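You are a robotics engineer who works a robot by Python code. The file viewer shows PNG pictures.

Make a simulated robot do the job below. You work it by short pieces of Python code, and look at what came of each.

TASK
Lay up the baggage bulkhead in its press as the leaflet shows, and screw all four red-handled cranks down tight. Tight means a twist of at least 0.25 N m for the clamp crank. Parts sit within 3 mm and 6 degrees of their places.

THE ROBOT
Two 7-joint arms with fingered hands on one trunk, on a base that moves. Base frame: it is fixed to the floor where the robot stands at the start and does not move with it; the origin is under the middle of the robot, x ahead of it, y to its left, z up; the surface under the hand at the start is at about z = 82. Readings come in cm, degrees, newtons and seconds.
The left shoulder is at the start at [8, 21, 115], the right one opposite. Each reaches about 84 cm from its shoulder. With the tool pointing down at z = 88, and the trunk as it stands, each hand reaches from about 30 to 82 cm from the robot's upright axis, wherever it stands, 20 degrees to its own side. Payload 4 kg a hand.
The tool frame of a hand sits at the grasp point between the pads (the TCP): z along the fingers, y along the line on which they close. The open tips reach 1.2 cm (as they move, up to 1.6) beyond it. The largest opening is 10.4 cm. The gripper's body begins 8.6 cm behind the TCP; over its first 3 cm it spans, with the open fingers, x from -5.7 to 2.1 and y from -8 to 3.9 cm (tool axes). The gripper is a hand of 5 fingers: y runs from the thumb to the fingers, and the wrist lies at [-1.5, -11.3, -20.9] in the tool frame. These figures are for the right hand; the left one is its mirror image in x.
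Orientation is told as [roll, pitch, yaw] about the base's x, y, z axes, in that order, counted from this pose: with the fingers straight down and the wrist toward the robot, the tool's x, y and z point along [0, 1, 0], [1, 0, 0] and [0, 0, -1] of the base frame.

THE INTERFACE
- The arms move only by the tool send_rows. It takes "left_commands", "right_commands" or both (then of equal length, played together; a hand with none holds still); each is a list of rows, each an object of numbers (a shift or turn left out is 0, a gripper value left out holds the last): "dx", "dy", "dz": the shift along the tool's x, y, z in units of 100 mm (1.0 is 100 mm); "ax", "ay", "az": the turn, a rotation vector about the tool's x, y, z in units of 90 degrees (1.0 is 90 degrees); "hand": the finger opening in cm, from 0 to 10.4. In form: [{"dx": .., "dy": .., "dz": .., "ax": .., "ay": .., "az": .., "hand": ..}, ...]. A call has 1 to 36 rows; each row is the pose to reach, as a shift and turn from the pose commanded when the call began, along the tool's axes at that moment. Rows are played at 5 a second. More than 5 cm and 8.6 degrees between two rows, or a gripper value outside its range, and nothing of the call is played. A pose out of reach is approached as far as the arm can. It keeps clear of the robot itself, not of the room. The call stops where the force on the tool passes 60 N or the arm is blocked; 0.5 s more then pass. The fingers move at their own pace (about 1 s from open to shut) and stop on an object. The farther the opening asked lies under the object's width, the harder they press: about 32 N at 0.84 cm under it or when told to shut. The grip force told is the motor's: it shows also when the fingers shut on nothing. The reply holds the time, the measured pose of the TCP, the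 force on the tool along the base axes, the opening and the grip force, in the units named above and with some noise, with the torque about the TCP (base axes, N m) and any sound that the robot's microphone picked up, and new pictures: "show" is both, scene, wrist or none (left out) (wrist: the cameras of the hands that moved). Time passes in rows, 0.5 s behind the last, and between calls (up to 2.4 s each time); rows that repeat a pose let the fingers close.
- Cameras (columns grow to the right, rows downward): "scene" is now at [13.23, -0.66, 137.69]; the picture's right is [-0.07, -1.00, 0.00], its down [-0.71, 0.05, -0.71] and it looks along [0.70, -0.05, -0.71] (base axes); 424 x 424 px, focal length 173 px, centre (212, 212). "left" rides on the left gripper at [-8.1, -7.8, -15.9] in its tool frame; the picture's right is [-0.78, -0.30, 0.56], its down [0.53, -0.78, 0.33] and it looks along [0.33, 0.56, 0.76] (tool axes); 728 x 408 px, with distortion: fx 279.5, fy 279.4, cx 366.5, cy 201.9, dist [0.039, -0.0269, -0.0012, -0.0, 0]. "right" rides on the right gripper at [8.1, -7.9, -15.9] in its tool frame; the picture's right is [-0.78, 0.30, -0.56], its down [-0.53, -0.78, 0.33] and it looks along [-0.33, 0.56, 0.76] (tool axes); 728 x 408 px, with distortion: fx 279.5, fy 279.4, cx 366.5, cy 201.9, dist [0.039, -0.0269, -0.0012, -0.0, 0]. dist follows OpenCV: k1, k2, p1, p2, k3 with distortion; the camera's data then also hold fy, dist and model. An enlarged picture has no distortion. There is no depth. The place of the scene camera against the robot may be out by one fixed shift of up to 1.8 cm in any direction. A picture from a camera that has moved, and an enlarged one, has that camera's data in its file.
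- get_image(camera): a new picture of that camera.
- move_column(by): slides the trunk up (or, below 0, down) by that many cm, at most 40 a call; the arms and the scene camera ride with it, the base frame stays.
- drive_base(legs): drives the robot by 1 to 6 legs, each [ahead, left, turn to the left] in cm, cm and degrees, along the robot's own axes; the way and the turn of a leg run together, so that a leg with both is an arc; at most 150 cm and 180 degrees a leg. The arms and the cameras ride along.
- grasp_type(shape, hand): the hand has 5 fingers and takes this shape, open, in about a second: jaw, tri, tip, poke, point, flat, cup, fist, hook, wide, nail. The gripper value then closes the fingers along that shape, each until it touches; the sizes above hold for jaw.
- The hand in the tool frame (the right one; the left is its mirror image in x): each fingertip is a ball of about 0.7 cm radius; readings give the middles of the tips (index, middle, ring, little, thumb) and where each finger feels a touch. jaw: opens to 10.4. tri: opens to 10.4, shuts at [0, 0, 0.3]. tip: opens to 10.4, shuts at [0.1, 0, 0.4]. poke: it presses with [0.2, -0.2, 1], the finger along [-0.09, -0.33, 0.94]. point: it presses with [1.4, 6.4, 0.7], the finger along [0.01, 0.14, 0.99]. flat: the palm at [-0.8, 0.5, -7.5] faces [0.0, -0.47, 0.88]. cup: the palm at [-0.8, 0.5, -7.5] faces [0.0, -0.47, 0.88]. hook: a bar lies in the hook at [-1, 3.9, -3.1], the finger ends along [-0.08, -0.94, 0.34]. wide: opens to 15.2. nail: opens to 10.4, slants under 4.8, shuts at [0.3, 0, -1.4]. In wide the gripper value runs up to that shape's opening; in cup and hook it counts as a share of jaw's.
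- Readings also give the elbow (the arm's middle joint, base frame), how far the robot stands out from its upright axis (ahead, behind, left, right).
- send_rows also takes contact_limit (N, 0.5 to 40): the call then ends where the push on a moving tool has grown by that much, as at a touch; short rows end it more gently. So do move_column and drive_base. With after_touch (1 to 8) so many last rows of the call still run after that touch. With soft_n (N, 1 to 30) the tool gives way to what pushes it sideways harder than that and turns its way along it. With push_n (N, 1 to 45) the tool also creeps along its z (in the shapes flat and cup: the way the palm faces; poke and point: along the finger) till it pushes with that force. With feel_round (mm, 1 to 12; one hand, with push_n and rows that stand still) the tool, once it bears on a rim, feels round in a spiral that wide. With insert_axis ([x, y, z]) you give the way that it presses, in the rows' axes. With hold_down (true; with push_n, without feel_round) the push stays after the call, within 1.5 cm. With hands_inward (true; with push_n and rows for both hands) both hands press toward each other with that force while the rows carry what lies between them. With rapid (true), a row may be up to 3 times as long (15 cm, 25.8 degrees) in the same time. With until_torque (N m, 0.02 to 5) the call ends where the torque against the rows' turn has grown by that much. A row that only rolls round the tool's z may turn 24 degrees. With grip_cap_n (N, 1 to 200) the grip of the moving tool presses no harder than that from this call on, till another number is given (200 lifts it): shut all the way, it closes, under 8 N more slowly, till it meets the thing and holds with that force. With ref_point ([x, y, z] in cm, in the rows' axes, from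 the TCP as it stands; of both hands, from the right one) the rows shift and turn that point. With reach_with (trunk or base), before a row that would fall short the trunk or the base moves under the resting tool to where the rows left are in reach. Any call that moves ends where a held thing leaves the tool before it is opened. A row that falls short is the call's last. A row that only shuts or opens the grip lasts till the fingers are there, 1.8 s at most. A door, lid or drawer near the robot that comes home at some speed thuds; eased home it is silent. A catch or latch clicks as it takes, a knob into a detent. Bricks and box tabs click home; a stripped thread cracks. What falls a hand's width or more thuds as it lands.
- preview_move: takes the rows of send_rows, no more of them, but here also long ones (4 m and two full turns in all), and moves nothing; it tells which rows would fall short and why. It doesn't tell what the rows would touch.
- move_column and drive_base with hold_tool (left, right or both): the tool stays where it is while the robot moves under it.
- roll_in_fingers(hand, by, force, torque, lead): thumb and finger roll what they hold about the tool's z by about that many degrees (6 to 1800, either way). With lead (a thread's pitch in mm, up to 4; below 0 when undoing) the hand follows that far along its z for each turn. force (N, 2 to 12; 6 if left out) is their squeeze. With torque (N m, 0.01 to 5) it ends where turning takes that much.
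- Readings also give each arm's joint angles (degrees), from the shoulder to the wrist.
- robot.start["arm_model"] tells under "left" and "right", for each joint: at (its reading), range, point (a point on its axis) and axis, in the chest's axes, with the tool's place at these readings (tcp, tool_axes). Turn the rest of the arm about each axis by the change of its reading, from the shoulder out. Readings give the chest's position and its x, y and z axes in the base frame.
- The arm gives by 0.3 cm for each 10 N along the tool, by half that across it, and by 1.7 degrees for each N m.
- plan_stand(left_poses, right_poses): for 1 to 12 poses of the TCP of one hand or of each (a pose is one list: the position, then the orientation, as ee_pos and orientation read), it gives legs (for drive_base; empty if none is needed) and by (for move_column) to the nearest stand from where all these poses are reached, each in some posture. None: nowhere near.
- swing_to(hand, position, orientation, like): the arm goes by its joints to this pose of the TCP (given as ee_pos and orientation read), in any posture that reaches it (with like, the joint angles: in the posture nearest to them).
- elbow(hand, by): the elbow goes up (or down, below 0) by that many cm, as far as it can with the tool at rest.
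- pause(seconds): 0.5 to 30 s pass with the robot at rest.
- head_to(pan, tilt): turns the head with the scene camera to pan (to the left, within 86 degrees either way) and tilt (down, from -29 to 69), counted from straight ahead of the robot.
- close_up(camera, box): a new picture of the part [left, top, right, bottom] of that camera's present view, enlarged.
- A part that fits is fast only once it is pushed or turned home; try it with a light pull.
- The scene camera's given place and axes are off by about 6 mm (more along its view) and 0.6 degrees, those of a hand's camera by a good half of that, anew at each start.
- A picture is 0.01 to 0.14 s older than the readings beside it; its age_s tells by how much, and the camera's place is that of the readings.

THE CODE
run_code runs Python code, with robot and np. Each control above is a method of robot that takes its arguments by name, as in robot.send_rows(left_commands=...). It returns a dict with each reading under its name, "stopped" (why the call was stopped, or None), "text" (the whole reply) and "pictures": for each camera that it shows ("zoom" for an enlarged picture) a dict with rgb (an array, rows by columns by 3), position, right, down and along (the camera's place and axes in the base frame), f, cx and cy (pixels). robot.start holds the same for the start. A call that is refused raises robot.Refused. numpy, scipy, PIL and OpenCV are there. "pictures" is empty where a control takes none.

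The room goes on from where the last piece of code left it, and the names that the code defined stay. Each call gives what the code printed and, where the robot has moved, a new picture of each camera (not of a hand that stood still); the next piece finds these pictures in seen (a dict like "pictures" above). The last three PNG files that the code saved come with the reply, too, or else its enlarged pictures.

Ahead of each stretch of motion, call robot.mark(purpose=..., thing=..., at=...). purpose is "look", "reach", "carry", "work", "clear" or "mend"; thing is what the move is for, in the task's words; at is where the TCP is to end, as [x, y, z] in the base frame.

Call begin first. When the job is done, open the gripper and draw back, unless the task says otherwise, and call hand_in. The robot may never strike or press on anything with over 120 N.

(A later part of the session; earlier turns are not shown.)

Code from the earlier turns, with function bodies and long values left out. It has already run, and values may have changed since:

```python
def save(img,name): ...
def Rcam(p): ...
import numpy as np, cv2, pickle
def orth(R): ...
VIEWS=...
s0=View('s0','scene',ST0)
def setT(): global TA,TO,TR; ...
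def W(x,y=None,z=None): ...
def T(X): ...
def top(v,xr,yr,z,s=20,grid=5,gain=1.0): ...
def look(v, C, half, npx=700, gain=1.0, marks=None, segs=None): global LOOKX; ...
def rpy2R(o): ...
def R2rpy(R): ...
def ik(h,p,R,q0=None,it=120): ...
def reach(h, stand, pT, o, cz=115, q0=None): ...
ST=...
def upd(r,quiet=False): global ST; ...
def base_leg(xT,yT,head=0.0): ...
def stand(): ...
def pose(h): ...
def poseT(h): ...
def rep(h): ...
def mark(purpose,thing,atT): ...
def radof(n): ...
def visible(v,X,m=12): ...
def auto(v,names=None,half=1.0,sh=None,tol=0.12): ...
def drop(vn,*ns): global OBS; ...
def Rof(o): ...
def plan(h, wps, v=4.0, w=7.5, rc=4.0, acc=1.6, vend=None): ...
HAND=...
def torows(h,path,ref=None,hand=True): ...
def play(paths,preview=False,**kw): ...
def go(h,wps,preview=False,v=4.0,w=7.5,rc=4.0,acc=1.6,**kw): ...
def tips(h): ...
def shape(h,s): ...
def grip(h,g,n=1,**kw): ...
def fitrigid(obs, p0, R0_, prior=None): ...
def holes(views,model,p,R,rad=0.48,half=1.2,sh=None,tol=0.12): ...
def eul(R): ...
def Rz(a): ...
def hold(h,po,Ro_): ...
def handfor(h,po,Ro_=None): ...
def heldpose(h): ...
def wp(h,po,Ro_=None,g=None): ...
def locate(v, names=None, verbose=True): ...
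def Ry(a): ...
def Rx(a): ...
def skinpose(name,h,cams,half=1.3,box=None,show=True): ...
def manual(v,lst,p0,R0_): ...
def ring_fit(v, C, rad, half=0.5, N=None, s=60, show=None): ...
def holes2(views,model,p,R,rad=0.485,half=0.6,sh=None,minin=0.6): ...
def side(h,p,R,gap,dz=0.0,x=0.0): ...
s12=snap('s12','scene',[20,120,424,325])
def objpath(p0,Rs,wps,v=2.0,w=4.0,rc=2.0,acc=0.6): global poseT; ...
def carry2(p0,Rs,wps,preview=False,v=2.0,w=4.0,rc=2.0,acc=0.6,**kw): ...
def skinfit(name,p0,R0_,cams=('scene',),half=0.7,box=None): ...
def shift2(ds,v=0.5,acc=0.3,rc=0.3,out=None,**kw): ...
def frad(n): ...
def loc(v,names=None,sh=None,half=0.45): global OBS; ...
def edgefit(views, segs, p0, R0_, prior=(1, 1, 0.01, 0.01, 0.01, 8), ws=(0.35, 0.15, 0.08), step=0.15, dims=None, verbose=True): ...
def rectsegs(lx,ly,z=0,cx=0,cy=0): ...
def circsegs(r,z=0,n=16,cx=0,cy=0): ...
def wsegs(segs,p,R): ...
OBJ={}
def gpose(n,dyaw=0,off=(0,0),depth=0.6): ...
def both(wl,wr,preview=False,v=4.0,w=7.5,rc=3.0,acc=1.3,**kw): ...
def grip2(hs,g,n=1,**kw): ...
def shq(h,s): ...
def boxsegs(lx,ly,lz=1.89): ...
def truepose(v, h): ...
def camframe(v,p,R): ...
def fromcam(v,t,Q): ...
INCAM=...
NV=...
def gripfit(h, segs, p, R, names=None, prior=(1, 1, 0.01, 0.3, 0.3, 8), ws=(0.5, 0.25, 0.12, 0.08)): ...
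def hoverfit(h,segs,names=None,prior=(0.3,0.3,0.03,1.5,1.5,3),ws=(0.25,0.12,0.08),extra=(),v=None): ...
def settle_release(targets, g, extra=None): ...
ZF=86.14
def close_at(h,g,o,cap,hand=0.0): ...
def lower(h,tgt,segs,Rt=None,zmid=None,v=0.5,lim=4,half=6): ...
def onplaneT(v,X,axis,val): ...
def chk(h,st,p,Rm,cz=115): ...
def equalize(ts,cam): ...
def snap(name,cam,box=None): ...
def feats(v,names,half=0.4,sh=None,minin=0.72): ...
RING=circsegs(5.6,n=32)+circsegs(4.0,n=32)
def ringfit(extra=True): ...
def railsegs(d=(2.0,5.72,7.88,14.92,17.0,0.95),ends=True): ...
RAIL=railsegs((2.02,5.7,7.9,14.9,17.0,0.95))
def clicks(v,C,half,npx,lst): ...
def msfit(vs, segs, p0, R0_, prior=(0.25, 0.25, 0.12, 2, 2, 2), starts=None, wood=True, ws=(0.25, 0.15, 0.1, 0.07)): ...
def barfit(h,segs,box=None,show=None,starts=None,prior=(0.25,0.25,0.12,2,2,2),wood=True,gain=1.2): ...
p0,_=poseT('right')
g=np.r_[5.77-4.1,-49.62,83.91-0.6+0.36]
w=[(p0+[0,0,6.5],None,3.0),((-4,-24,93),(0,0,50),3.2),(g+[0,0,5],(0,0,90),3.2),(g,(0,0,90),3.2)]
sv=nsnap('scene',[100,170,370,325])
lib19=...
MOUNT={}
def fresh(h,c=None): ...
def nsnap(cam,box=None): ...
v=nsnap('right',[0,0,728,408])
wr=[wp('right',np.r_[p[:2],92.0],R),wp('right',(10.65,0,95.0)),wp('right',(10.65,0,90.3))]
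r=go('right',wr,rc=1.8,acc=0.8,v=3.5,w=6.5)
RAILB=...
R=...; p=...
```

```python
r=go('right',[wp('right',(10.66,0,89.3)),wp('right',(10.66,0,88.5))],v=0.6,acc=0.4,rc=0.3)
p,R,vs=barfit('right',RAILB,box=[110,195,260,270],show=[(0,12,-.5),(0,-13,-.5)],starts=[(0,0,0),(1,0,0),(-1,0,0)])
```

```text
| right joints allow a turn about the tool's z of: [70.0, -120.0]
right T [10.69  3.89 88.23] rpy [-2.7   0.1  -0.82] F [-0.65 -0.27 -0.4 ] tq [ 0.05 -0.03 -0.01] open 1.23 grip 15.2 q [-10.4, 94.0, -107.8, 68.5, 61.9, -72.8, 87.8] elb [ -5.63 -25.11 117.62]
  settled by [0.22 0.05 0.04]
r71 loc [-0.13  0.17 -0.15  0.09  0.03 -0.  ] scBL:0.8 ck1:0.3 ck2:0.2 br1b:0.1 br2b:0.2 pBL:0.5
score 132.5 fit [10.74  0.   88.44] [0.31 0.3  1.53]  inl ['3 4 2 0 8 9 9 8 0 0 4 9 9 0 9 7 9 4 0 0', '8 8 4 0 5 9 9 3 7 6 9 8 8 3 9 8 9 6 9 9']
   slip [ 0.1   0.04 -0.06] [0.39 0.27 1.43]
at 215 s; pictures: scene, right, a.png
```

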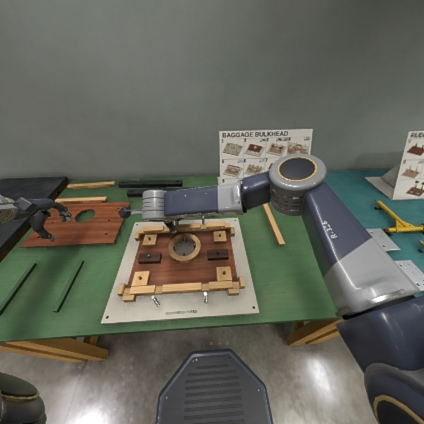

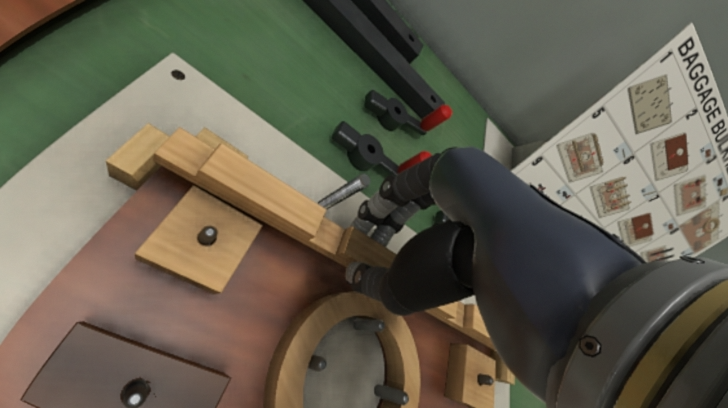

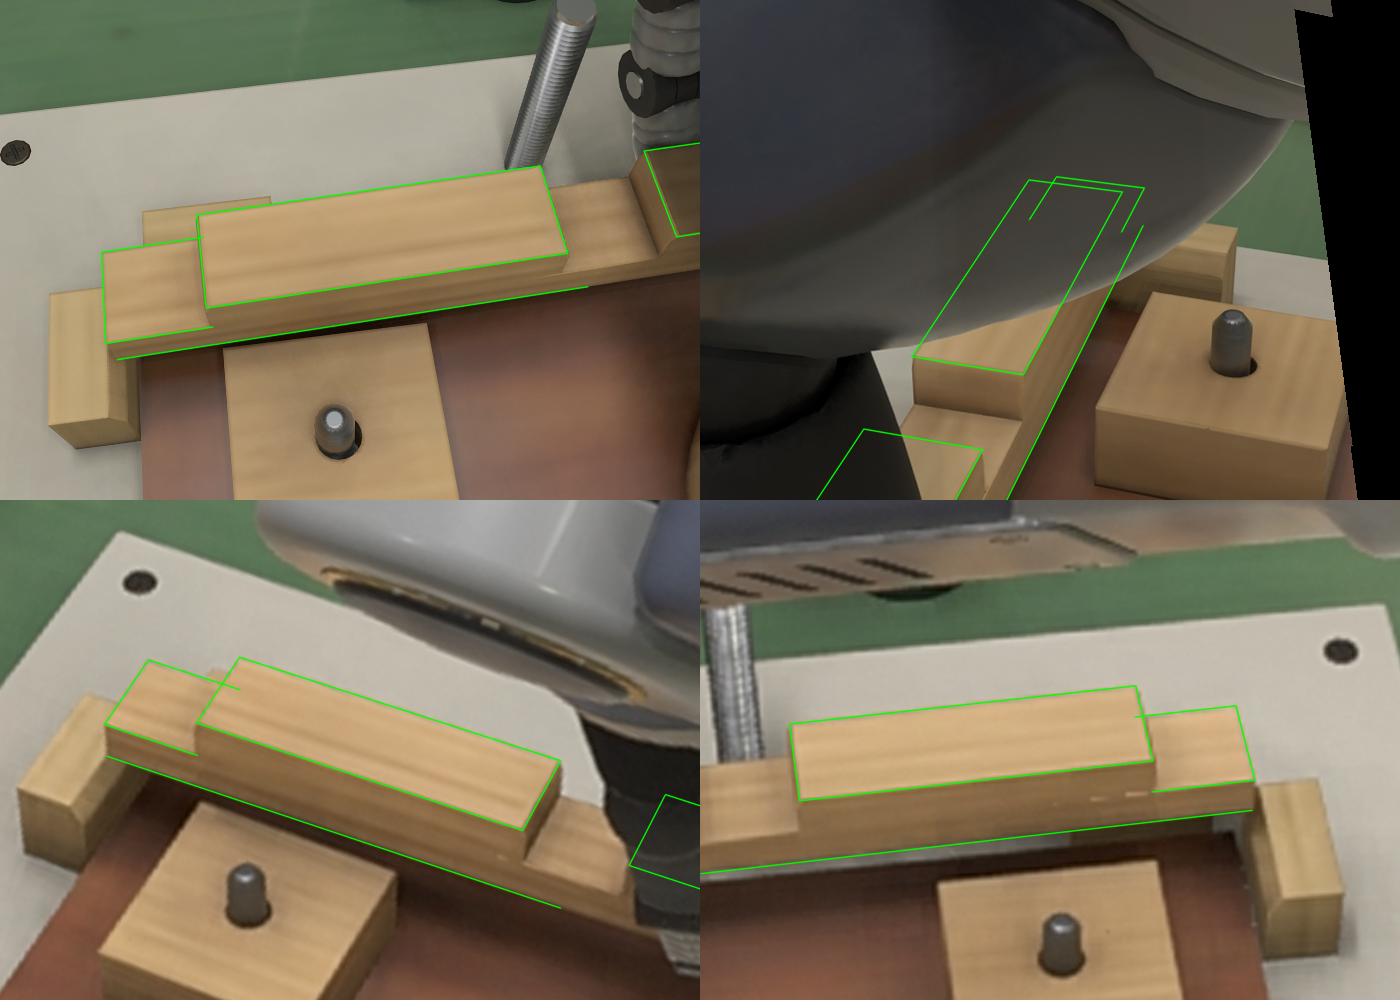

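```python
r=go('right',[wp('right',(10.66,0,88.3),Rz(0.2)),wp('right',(10.64,0,87.85),Rz(0.2)),wp('right',(10.57,0,87.3),Rz(0.1))],v=0.25,w=0.5,acc=0.1,rc=0.15,contact_limit=3)
p,R,vs=barfit('right',RAILB,box=[110,195,260,270],show=[(0,12,-.5),(0,-13,-.5)])
```

```text
STOPPED: stopped in row 8 (right hand): the force on the tool changed by as much as was asked; the commanded pose now lies on the row's line, as far along as the tool got
| right joints allow a turn about the tool's z of: [60.0, -130.0] / stopped in row 8 (right hand): the force on the tool changed by as much as was asked; the commanded pose now lies on the row's line, as far along as the tool got
right T [10.67  3.94 87.66] rpy [-2.9  -0.2  -2.02] F [ 0.12 -0.07  0.5 ] tq [ 0.01 -0.03 -0.02] open 1.28 grip 15.6 q [-11.1, 93.0, -108.1, 67.8, 60.9, -73.3, 89.4] elb [ -6.02 -24.69 116.97]
  settled by [0.09 0.08 0.01]
r73 loc [-0.06  0.09 -0.05  0.07  0.04  0.04] scBL:0.5 ck1:0.3 ck2:0.2 br1b:0.1 br2b:0.4 pBL:0.6 qR:0.2
score 135.0 fit [10.56  0.05 87.88] [-0.38  0.34 -1.87]  inl ['3 8 2 0 9 9 9 9 1 0 4 8 9 0 9 8 9 4 0 0', '7 9 4 0 7 6 9 8 6 9 9 9 3 8 8 9 9 3 6 3']
   slip [-0.08  0.01  0.04] [-0.59  0.38 -2.15]
at 218 s; pictures: scene, right, a.png
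```

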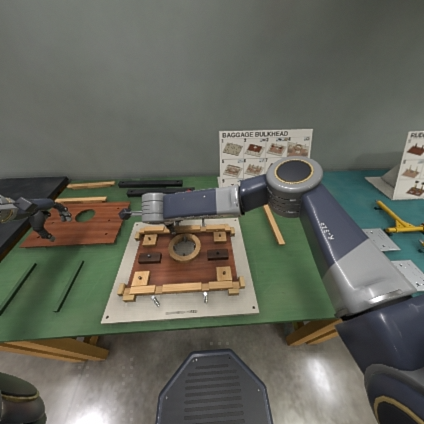

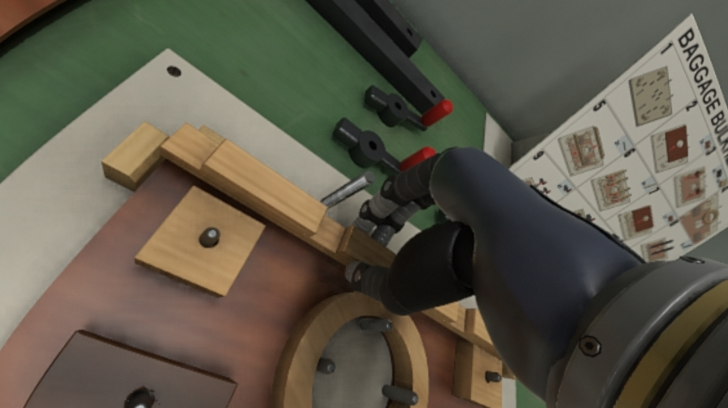

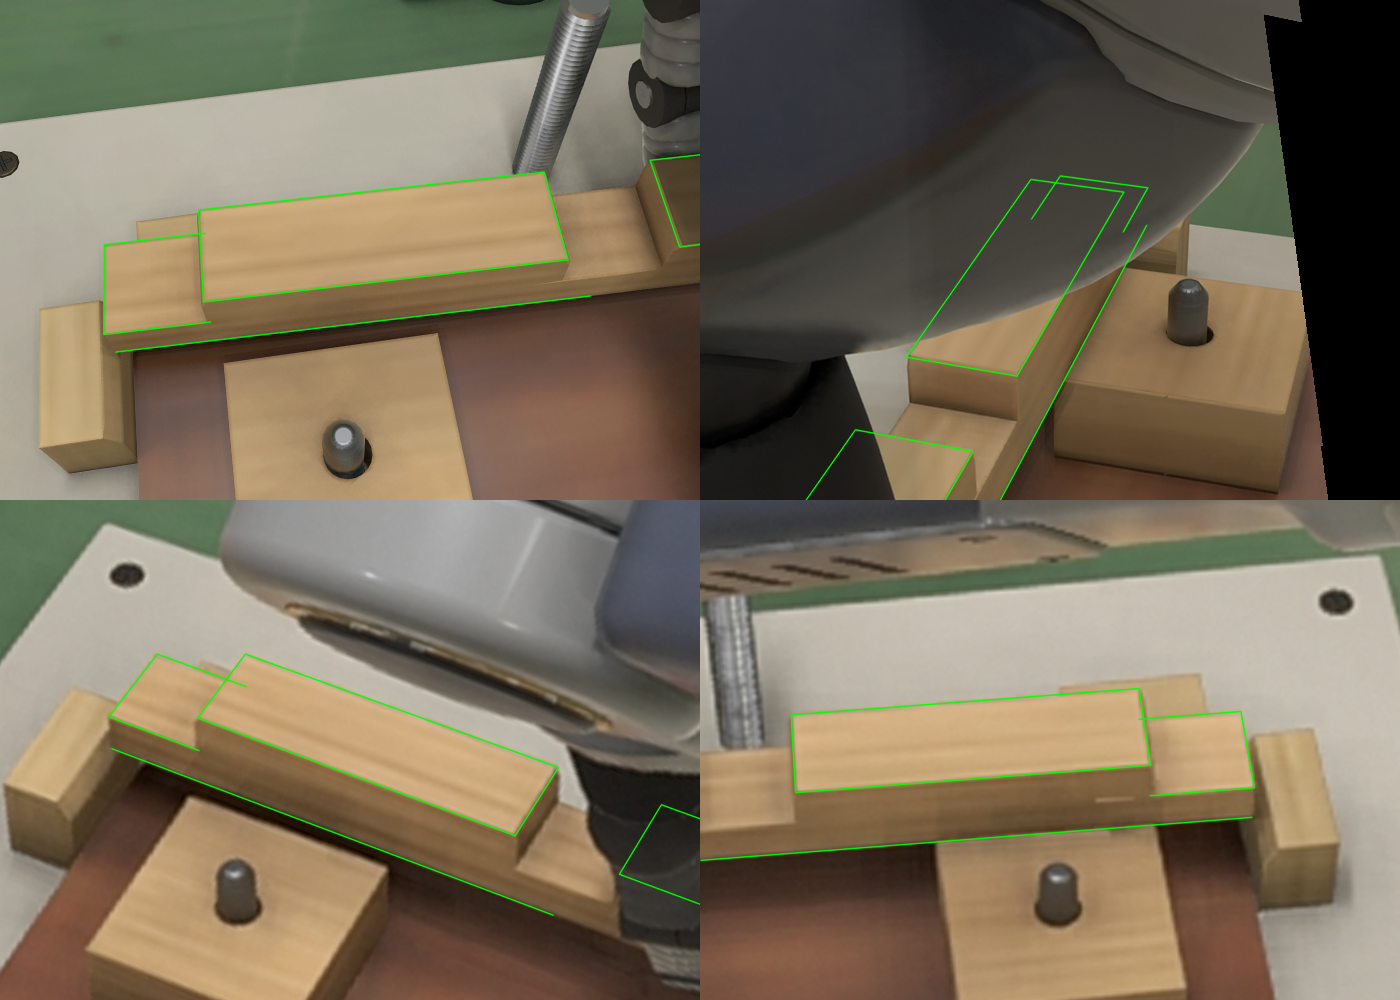

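```python
r=go('right',[wp('right',(10.62,0,87.8),Rz(0.25)),wp('right',(10.58,0,87.3),Rz(0.25))],v=0.2,w=0.6,acc=0.1,rc=0.08,contact_limit=3)
p,R,vs=barfit('right',RAILB,box=[110,195,260,270],show=[(0,12,-.5),(0,-13,-.5)])
```

```text
STOPPED: stopped in row 7 (right hand): the force on the tool changed by as much as was asked; the commanded pose now lies on the row's line, as far along as the tool got
| right joints allow a turn about the tool's z of: [70.0, -130.0] / stopped in row 7 (right hand): the force on the tool changed by as much as was asked; the commanded pose now lies on the row's line, as far along as the tool got
right T [10.48  3.8  87.53] rpy [-2.8  -0.6  -0.32] F [-0.12 -0.34  0.4 ] tq [ 0.06  0.   -0.01] open 1.29 grip 15.5 q [-10.3, 93.0, -108.0, 69.1, 60.1, -72.5, 88.6] elb [ -5.64 -25.25 117.19]
  settled by [0.15 0.12 0.1 ]
r75 loc [-0.03  0.06 -0.09  0.01  0.05 -0.02] scBL:0.7 ck1:0.5 ck2:0.4 br1b:0.2 br2b:0.5 pBL:0.7 pML:0.7 pBR:0.2 qR:1.1 sBL:2.2
score 130.8 fit [10.49 -0.01 87.89] [-0.43  0.11 -1.5 ]  inl ['3 6 2 0 7 9 9 9 1 0 4 8 9 0 9 9 9 4 0 0', '6 9 4 0 6 6 9 6 5 8 9 9 4 9 8 8 9 4 8 4']
   slip [-0.09  0.02 -0.01] [ 0.01  0.09 -1.4 ]
at 219 s; pictures: scene, a.png
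```

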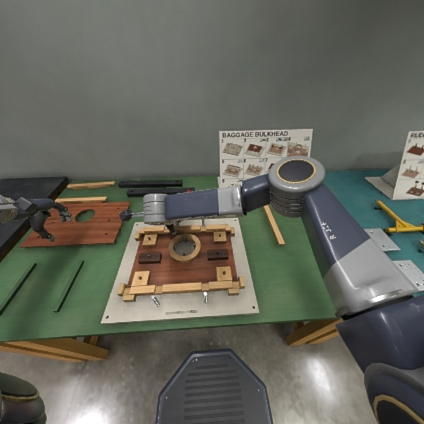

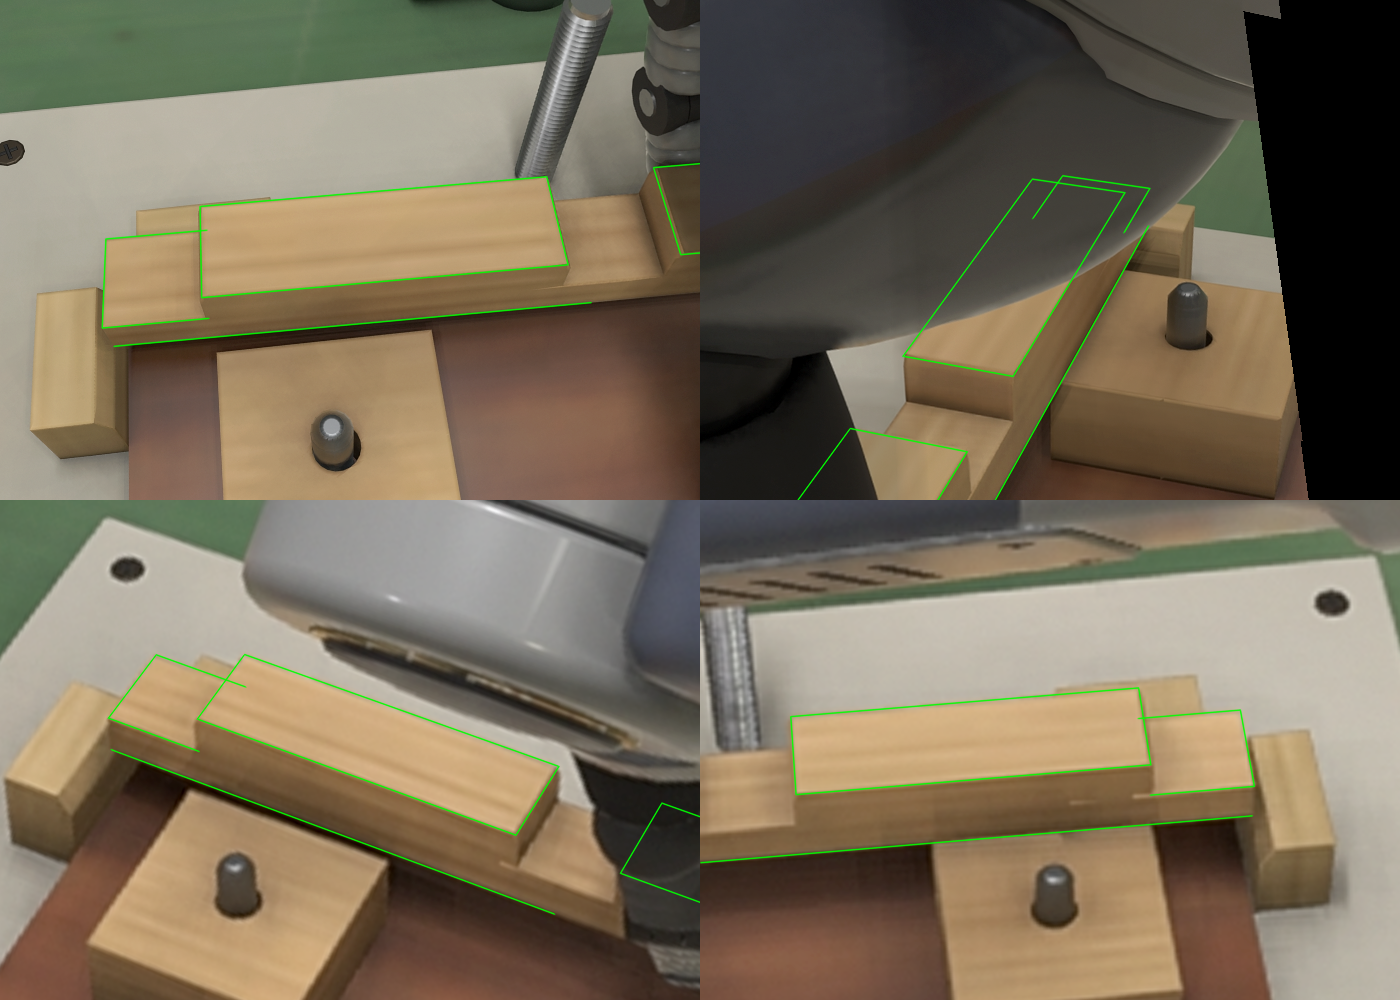

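```python
p0,R0_=poseT('right')
r=go('right',[(p0+[0.22,0,0.03],None,None),(p0+[0.2,0,-0.35],None,None)],v=0.15,w=0.6,acc=0.1,rc=0.05,contact_limit=5)
p,R,vs=barfit('right',RAILB,box=[110,195,260,270],show=[(0,12,-.5),(0,-13,-.5)],starts=[(0,0,0),(0,0,1.2),(0,0,2.2),(1,0,1.5)])
```

```text
| right joints allow a turn about the tool's z of: [70.0, -120.0]
right T [10.74  3.98 87.2 ] rpy [-2.8  -0.6  -0.32] F [-0.07 -0.95 -0.8 ] tq [ 0.04  0.01 -0.02] open 1.29 grip 14.7 q [-10.3, 92.5, -108.2, 68.6, 59.7, -72.1, 88.4] elb [ -5.55 -25.   116.81]
  settled by [ 0.13 -0.14  0.04]
r77 loc [-0.06  0.02 -0.15  0.08  0.05  0.01] scBL:0.8 ck1:0.7 ck2:0.5 br1b:0.2 br2b:0.5 pBL:0.8 pBR:0.3 sBL:1.8
score 133.1 fit [10.76 -0.06 87.38] [ 1.72  0.19 -0.71]  inl ['3 8 3 0 9 9 9 9 2 0 6 8 9 0 9 5 9 4 2 0', '8 9 5 0 7 9 9 8 5 4 9 8 3 9 8 6 9 4 6 8']
   slip [ 0.06 -0.03 -0.15] [2.13 0.03 0.76]
at 221 s; pictures: scene, right, a.png
```

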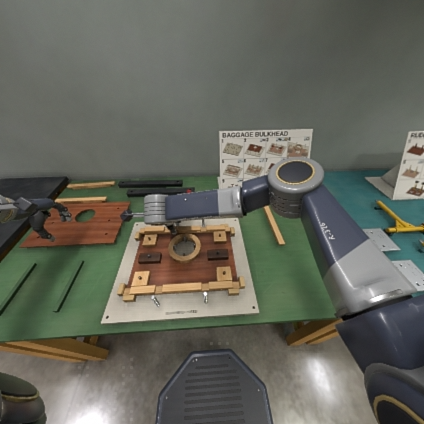

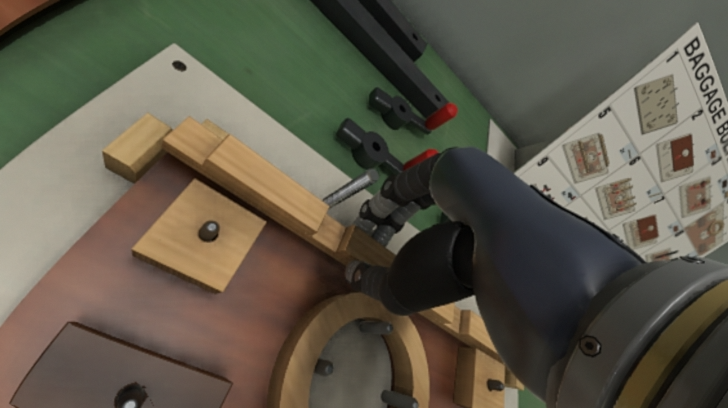

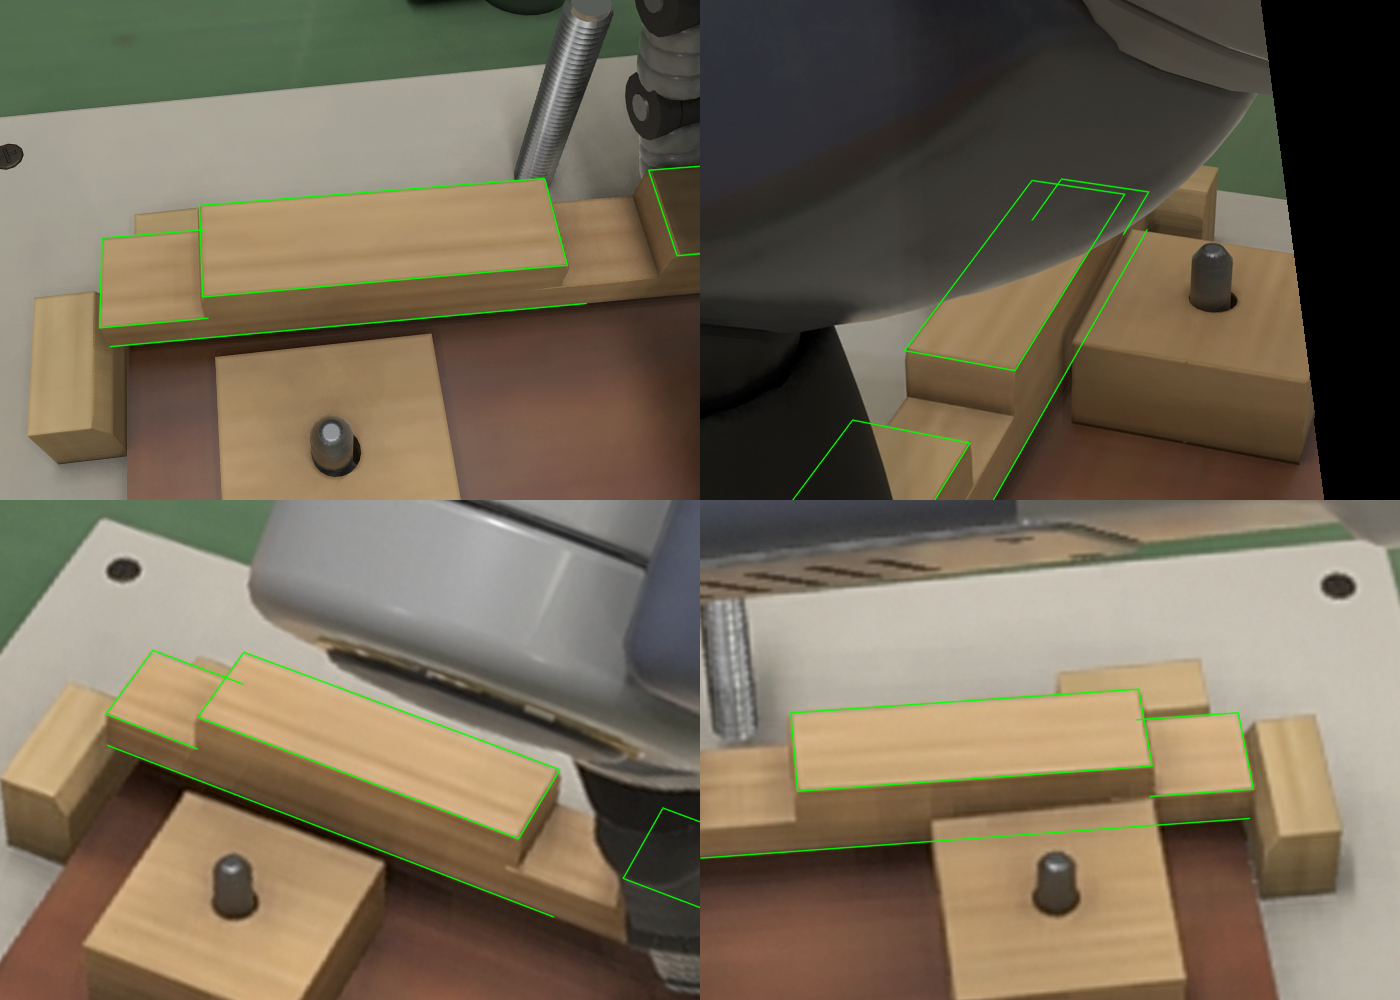

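```python
p0,R0_=poseT('right')
r=go('right',[(p0+[-0.27,0.04,-0.05],None,None),(p0+[-0.27,0.06,-1.3],None,None)],v=0.2,w=0.6,acc=0.1,rc=0.1,contact_limit=5)
print(ST['right_touch'])
p,R,vs=barfit('right',RAILB,box=[110,195,260,270],show=[(0,12,-.5),(0,-13,-.5)],starts=[(0,0,0),(-2,0,0.7),(-1,0,0.7),(1,0,0.7)])
```

```text
| right joints allow a turn about the tool's z of: [70.0, -120.0]
right T [10.4   3.99 86.04] rpy [-2.8  -0.6  -0.32] F [-0.1  -0.85 -1.2 ] tq [ 0.04  0.   -0.01] open 1.29 grip 14.8 q [-10.6, 91.0, -108.7, 68.5, 58.3, -71.6, 89.6] elb [ -5.59 -24.78 115.9 ]
[[0.89, 0.96, 0.35], [-0.75, 1.03, 0.37], None, None, [-0.07, -0.95, 0.3]]
  settled by [ 0.07 -0.08  0.06]
r79 loc [-0.15  0.05  0.03 -0.05  0.03 -0.  ] scBL:0.6 ck1:0.1 ck2:0.2 br1b:0.1 br2b:0.4 pBL:0.8 sBL:0.6
score 108.6 fit [10.52 -0.02 86.2 ] [0.1  0.11 0.32]  inl ['2 6 3 0 9 9 9 6 1 0 4 8 8 0 5 5 9 9 0 0', '6 9 7 0 3 9 9 8 5 9 9 9 4 8 1 1 6 8 9 8']
   slip [ 0.07 -0.02  0.14] [-1.58 -0.04  1.05]
at 222 s; pictures: scene, right, a.png
```

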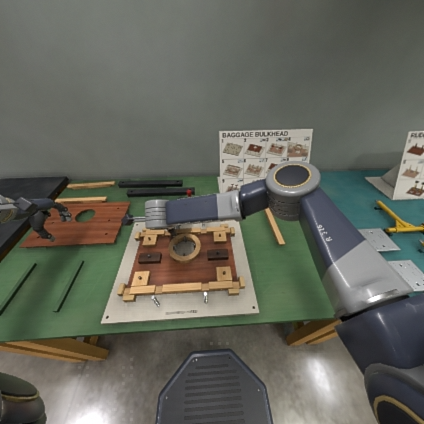

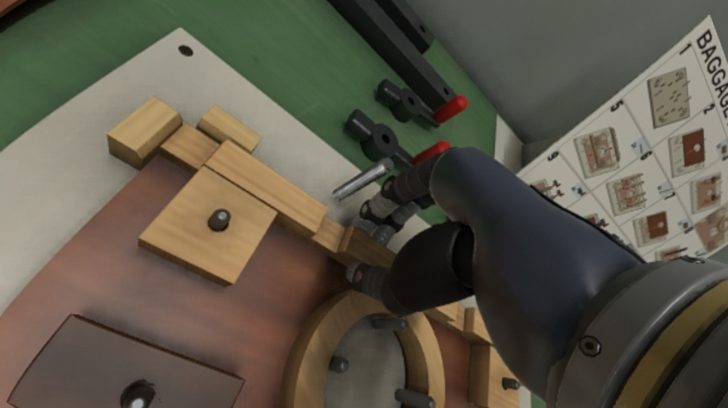

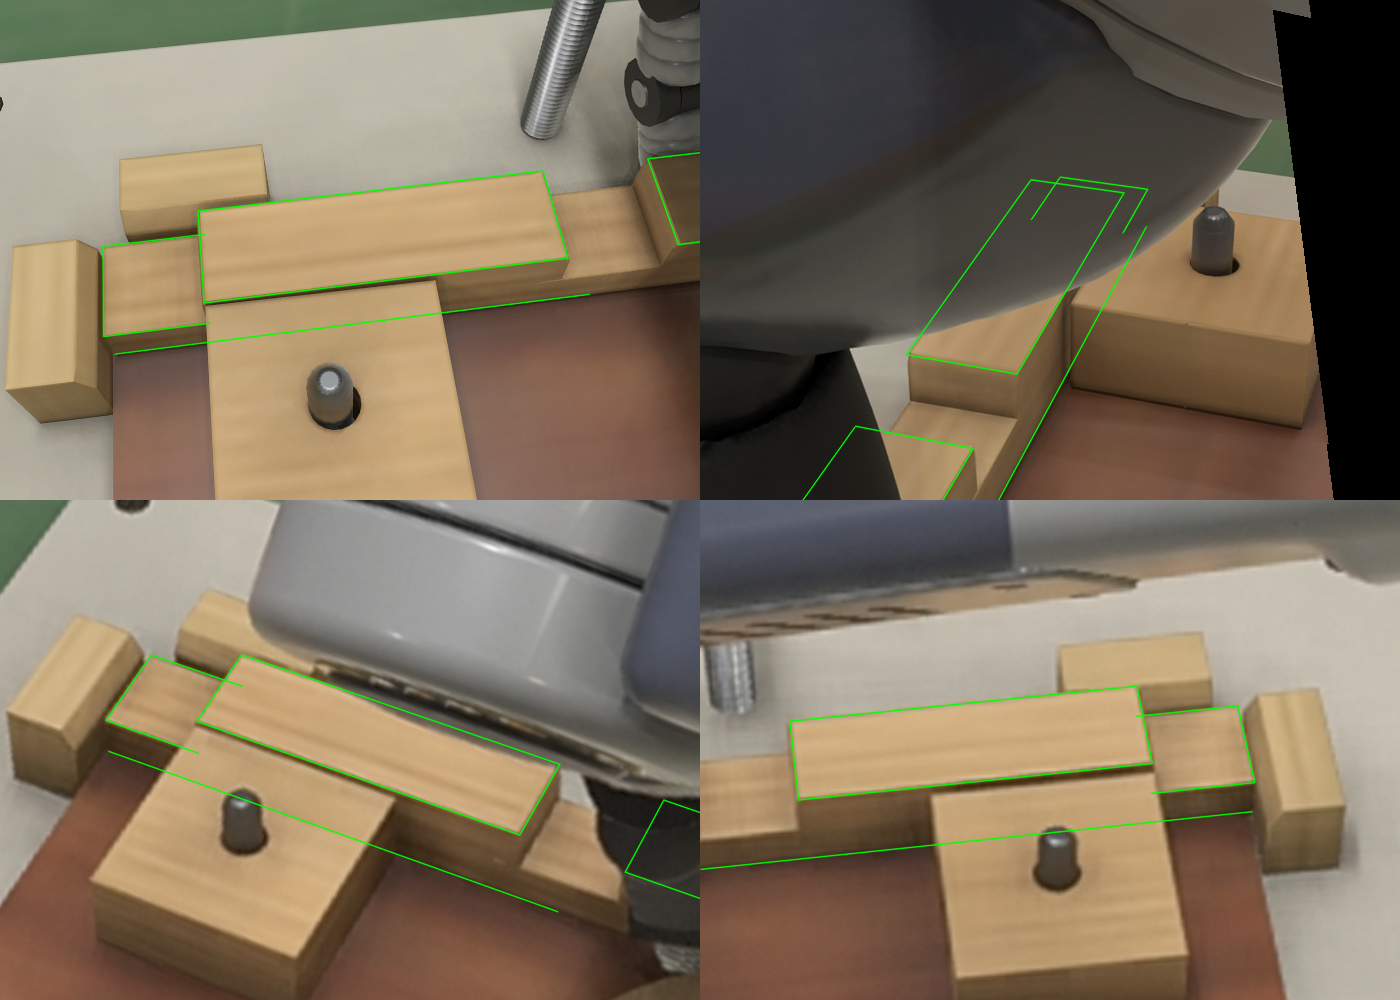

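```python
mark('clear','rail',poseT('right')[0]+[0,0,6])
p0,R0_=poseT('right')
rows=torows('right',[(p0+[0.12,0.02,-0.08],R0_,None)]*2+[(p0+[0.15,0.02,-0.08],R0_,2.6)])
r=upd(robot.send_rows(right_commands=rows,grip_cap_n=200)); HAND['right']=2.6; rep('right'); print(ST.get('right_touch') if 'right_touch' in r else None)
fresh('right'); p0,_=poseT('right')
g,o=gpose('bat1',dyaw=90,off=(0,2.8),depth=0.6); print(g,o)
w=[(p0+[0,0,7],None,2.6),((11,-17,93),(0,0,55),3.2),(g+[0,0,5],o,3.2),(g,o,3.2)]
go('right',w,preview=True)
mark('reach','batten',g)
r=go('right',w,rc=2.5,acc=1.1)
sv=nsnap('scene',[100,170,400,325]); loc(sv)
pf,Rf=edgefit([sv],RAIL,np.array([10.55,0,ZF]),np.eye(3),prior=(0.3,0.3,0.05,0.3,0.1,1),ws=(0.2,0.1,0.07))
p,R=edgefit([sv],RING,np.array([3.55,0,ZF]),np.eye(3),prior=(1,1,0.01,0.01,0.01,0.01),verbose=False); print('ring',p)
for c,sg in [((7.25,12.75),rectsegs(4.42,4.42)),((7.25,-12.75),rectsegs(4.42,4.42)),((-7.25,12.75),rectsegs(4.42,4.42)),((-7.25,-12.75),rectsegs(4.42,4.42)),((0,-11.4),rectsegs(3.2,7.02)),((0,11.4),rectsegs(3.2,7.02))]:
    p,R=edgefit([sv],sg,np.r_[c,ZF],np.eye(3),ws=(0.12,0.08))
save(top(sv,(-16,16),(-20,20),ZF,s=30,grid=0),'a.png')
print('teal edge',edgefit([s0,s12,VIEWS['r17']],[((-12,0,0),(40,0,0))],np.array([0,-65.3,82.]),np.eye(3),prior=(0.01,2,2,0.01,0.01,0.01),ws=(1.0,0.5,0.2),step=0.5)[0])
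save(look(VIEWS['r17'],W(0,-63,82),(10,8),700,gain=1.3),'b.png')
```

```text
right T [10.68  3.96 85.96] rpy [-2.4  -0.7  -0.32] F [0.1  0.02 1.4 ] tq [-0.04  0.02 -0.04] open 2.5 grip 0.1 q [-10.4, 90.8, -108.6, 68.3, 58.1, -71.1, 89.6] elb [ -5.39 -24.85 116.12]
[None, None, None, None, [-0.47, -3.03, -0.21]]
  settled by [ 0.17 -0.03 -0.11]
[ 12.56 -35.46  83.67] (0, 0, np.float64(90.85388436466476))
19 rows: every row is in reach
right fingertips at the last pose, as now bent (base frame): [[81.4, -32.8, 83.3], [82.9, -33.2, 83.3], [83.9, -36.4, 89.4], [85.1, -36.6, 90.1], [81.2, -37.0, 83.4]]
| right joints allow a turn about the tool's z of: [260.0, -50.0]
right T [ 12.21 -35.39  83.75] rpy [ 0.2  -0.2  90.98] F [ 0.07  0.53 -0.1 ] tq [0.01 0.   0.  ] open 2.97 grip 0.0 q [44.4, 77.0, -87.0, 47.6, 115.7, -83.2, -91.9] elb [-15.88 -50.72 107.71]
s81 loc [ 0.01  0.    0.   -0.   -0.    0.01] scFL:0.4 scFR:0.1 B2:0.4 ck2:0.0 ck3:0.0 br2a:0.3 sFL:0.2 sFR:0.2
fit [10.54 -0.01 86.11] [ 0.11 -0.31  0.11]  inl ['7 8 9 3 6 9 9 5 7 6 9 9 8 7']
ring [ 3.49 -0.08 86.15]
fit [ 7.15 12.67 86.15] [ 0.   -0.   -0.51]  inl ['9 9 9 8']
fit [  7.29 -12.72  86.14] [-0.    0.    0.17]  inl ['9 8 0 8']
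fit [-7.21 12.7  86.15] [ 0.   -0.   -0.56]  inl ['9 9 9 9']
fit [ -7.2  -12.69  86.14] [-0.   -0.    0.64]  inl ['9 9 9 9']
fit [ -0.01 -11.38  86.14] [ 0.   -0.    0.06]  inl ['9 6 9 3']
fit [ 0.05 11.43 86.15] [ 0.   -0.   -0.71]  inl ['9 7 9 9']
fit [  0.   -64.95  81.97] [ 0.   -0.01 -0.01]  inl ['5', '9', '1']
teal edge [  0.   -64.95  81.97]
at 229 s; pictures: scene, right, a.png, b.png
```

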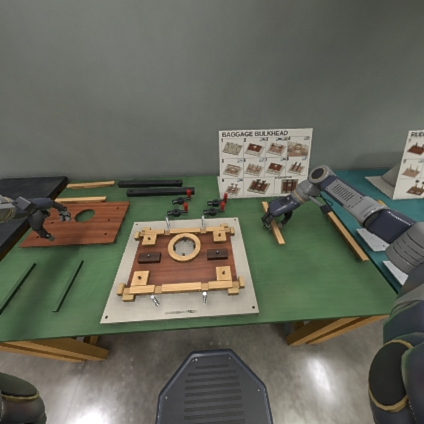

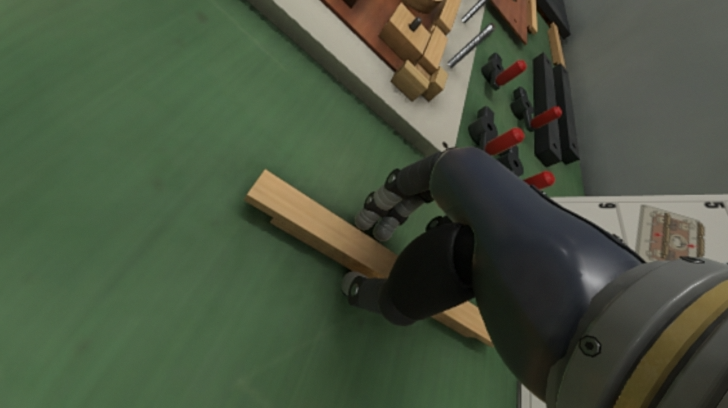

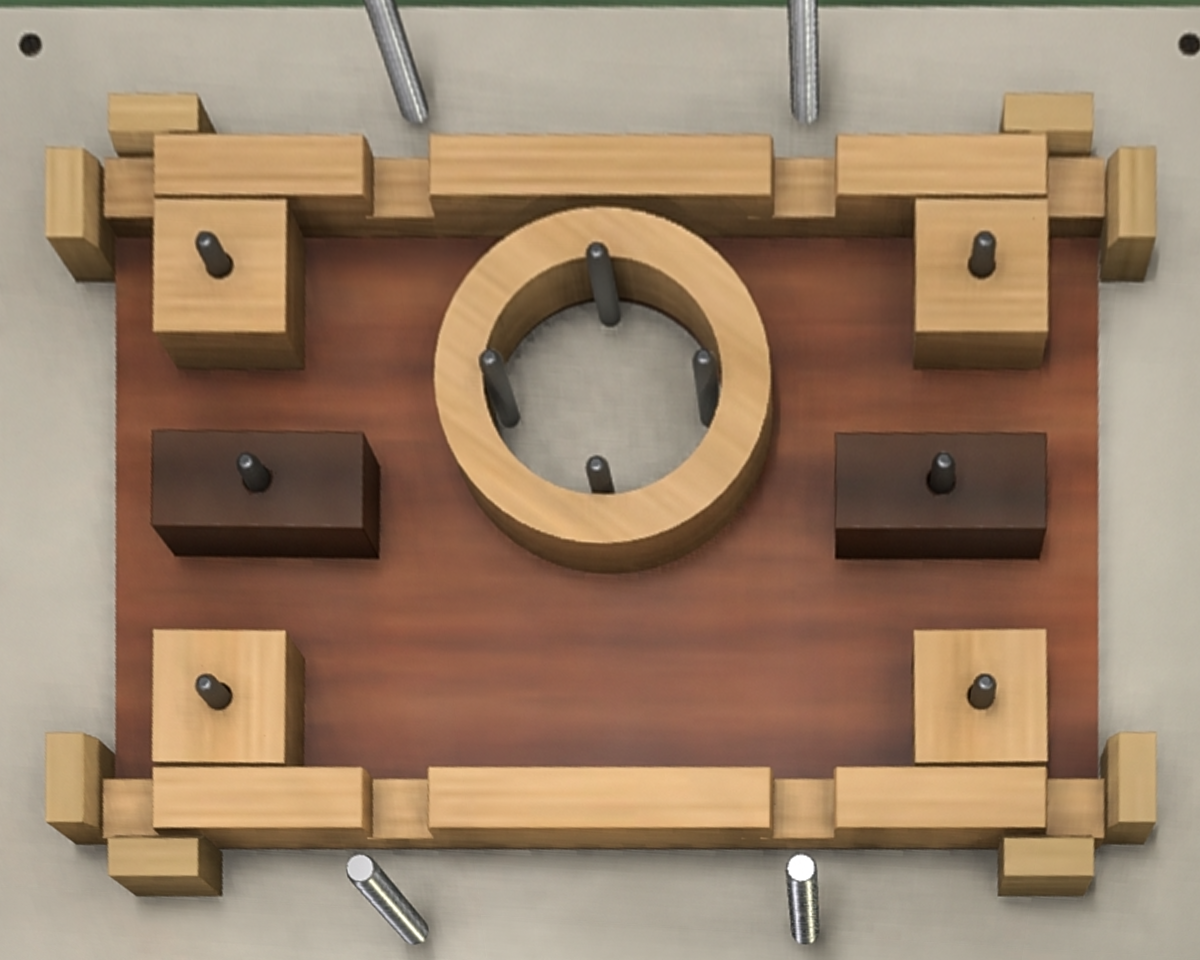

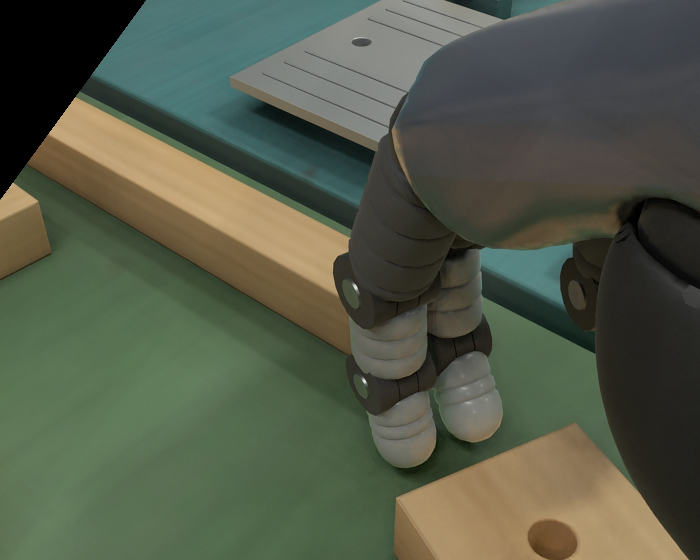

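```python
fresh('right')
mark('carry','batten',(-2.8,-6.8,86))
rows=torows('right',[(g,Rof(o),None)]); rows+=[dict(rows[0],hand=1.55)]*2
r=upd(robot.send_rows(right_commands=rows)); HAND['right']=1.55; rep('right'); print(ST['right_fingertips'],ST.get('right_touch'))
v=nsnap('right',[0,0,728,408]); loc(v)
p,R,dd=edgefit([v],lambda d:rectsegs(23.02,2.02)+[((-d[0],-1.01,-1.89),(-4,-1.01,-1.89)),((-d[0],-1.01,-1.89),(-d[0],-1.01,-d[1])),((-11.5,-1.01,-d[1]),(-d[0],-1.01,-d[1])),((d[0],-1.01,-1.89),(2,-1.01,-1.89))],*OBJ['bat1'],dims=(9.4,0.95),prior=(0.5,0.5,0.03,1,0.3,2),ws=(0.4,0.25,0.12,0.08),wood=True); INCAM['right']=camframe(v,p,R); hold('right',p,R)
def batsegs(s,L=9.4,dz=0.95): return rectsegs(23.02,2.02)+[((-L,s*1.01,-1.89),(L,s*1.01,-1.89))]+[((k*11.5,s*1.01,-dz),(k*L,s*1.01,-dz)) for k in (1,-1)]
save(look(v,W(p+R@np.array([-8,0,-1])),(5,3.5),900,gain=1.2,segs=wsegs(batsegs(-1,*dd),p,R)),'b.png')
```

```text
right T [ 12.68 -35.51  83.66] rpy [ 0.2  -0.2  90.98] F [-0.65 -0.68  0.1 ] tq [-0.03 -0.01  0.01] open 1.71 grip 9.0 q [43.7, 77.0, -86.8, 46.4, 115.7, -83.4, -92.4] elb [-15.55 -49.96 107.97]
[[0.81, 1.4, 0.44], [-0.85, 1.58, 0.3], [-2.53, -0.74, -6.11], [-3.62, -0.77, -6.7], [0.01, -1.61, 0.12]] [[0.81, 0.91, 0.45], [-0.91, 0.96, 0.29], None, None, [0.05, -1.0, 0.32]]
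  settled by [-0.33  0.03  0.01]
r82 loc [ 0.11  0.12  0.01  0.02 -0.04 -0.03] scBR:0.2 ck1:0.3 ck2:0.4 ck4:0.2 br1b:0.3
fit [ 15.34 -35.3   83.91] [-1.4   0.11  2.77] [9.52 0.94] inl ['0 5 9 5 9 6 9 5']
at 231 s; pictures: scene, right, b.png
```

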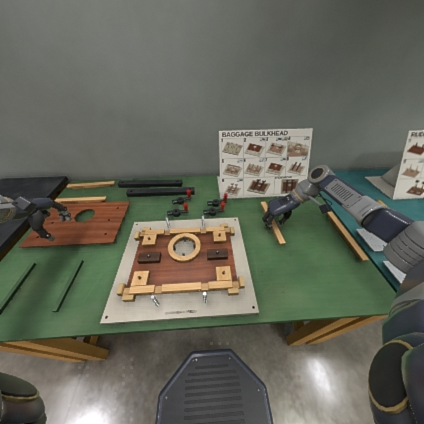

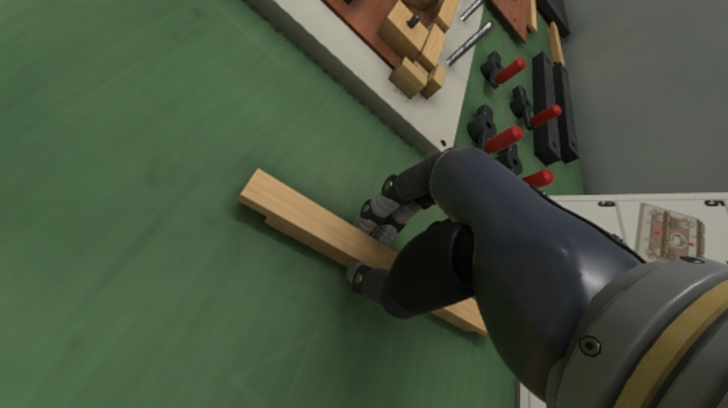

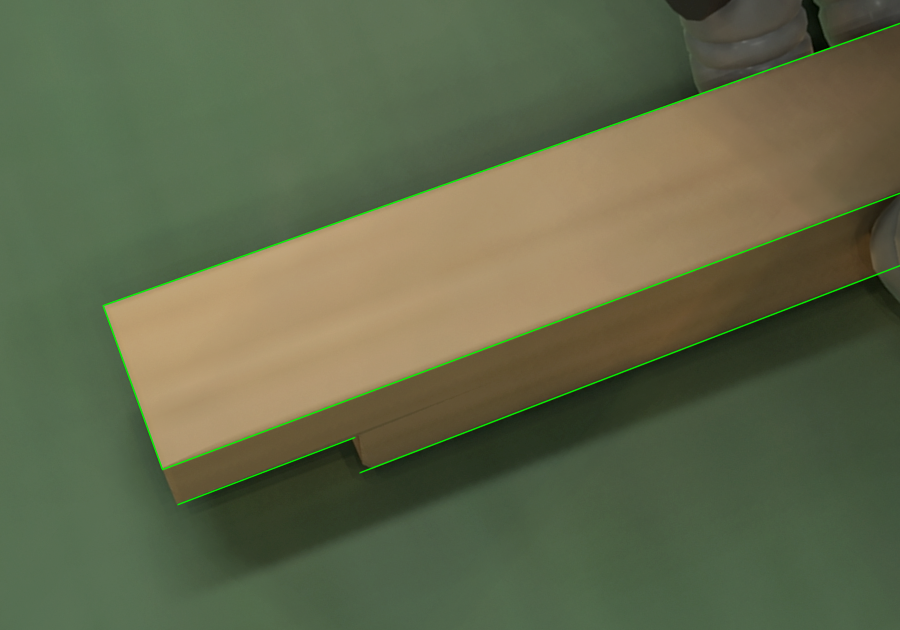

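```python
BATR=batsegs(-1); BATL=batsegs(1)
wr=[wp('right',np.r_[p[:2],91.5],R),wp('right',(0,-8.5,92.8)),wp('right',(0,-6.8,88.9))]
go('right',wr,preview=True)
r=go('right',wr,rc=1.8,acc=0.7,v=3.2)
p,R,vs=barfit('right',BATR,box=[150,195,260,315],show=[(-8,0,-.5),(8,0,-.5)],starts=[(0,a,b) for a in (0,1.5,3) for b in (-1.5,0,1.5)],prior=(0.3,0.3,0.2,3,3,3))
```

```text
14 rows: every row is in reach
right fingertips at the last pose, as now bent (base frame): [[74.0, -1.9, 88.2], [75.7, -2.3, 88.3], [76.5, -5.0, 94.7], [77.6, -5.4, 95.3], [73.9, -5.0, 88.4]]
| right joints allow a turn about the tool's z of: [170.0, -160.0]
right T [-2.43 -6.55 88.6 ] rpy [ 0.1  -1.1  87.78] F [-0.24  0.15  0.1 ] tq [-0.03 -0.02 -0.05] open 1.66 grip 7.2 q [33.4, 83.3, -95.6, 99.7, 99.0, -50.5, -27.5] elb [-11.57 -46.92 111.58]
  settled by [-0.16 -0.14 -0.  ]
r83 loc [ 0.1   0.04  0.05 -0.11  0.02  0.  ] B1:0.5 B2:0.7 B3:0.3 br1a:0.3 pFL:0.3 pBR:0.5 pFR:0.6 sFL:0.4 sFR:0.3
score 40.8 fit [ 0.42 -6.74 89.07] [ 0.33  1.08 -0.66]  inl ['0 2 9 1 1 0 6', '0 4 8 2 4 0 9']
   slip [ 0.07 -0.17  0.24] [ 0.67  1.08 -0.24]
at 235 s; pictures: scene, right, a.png
```

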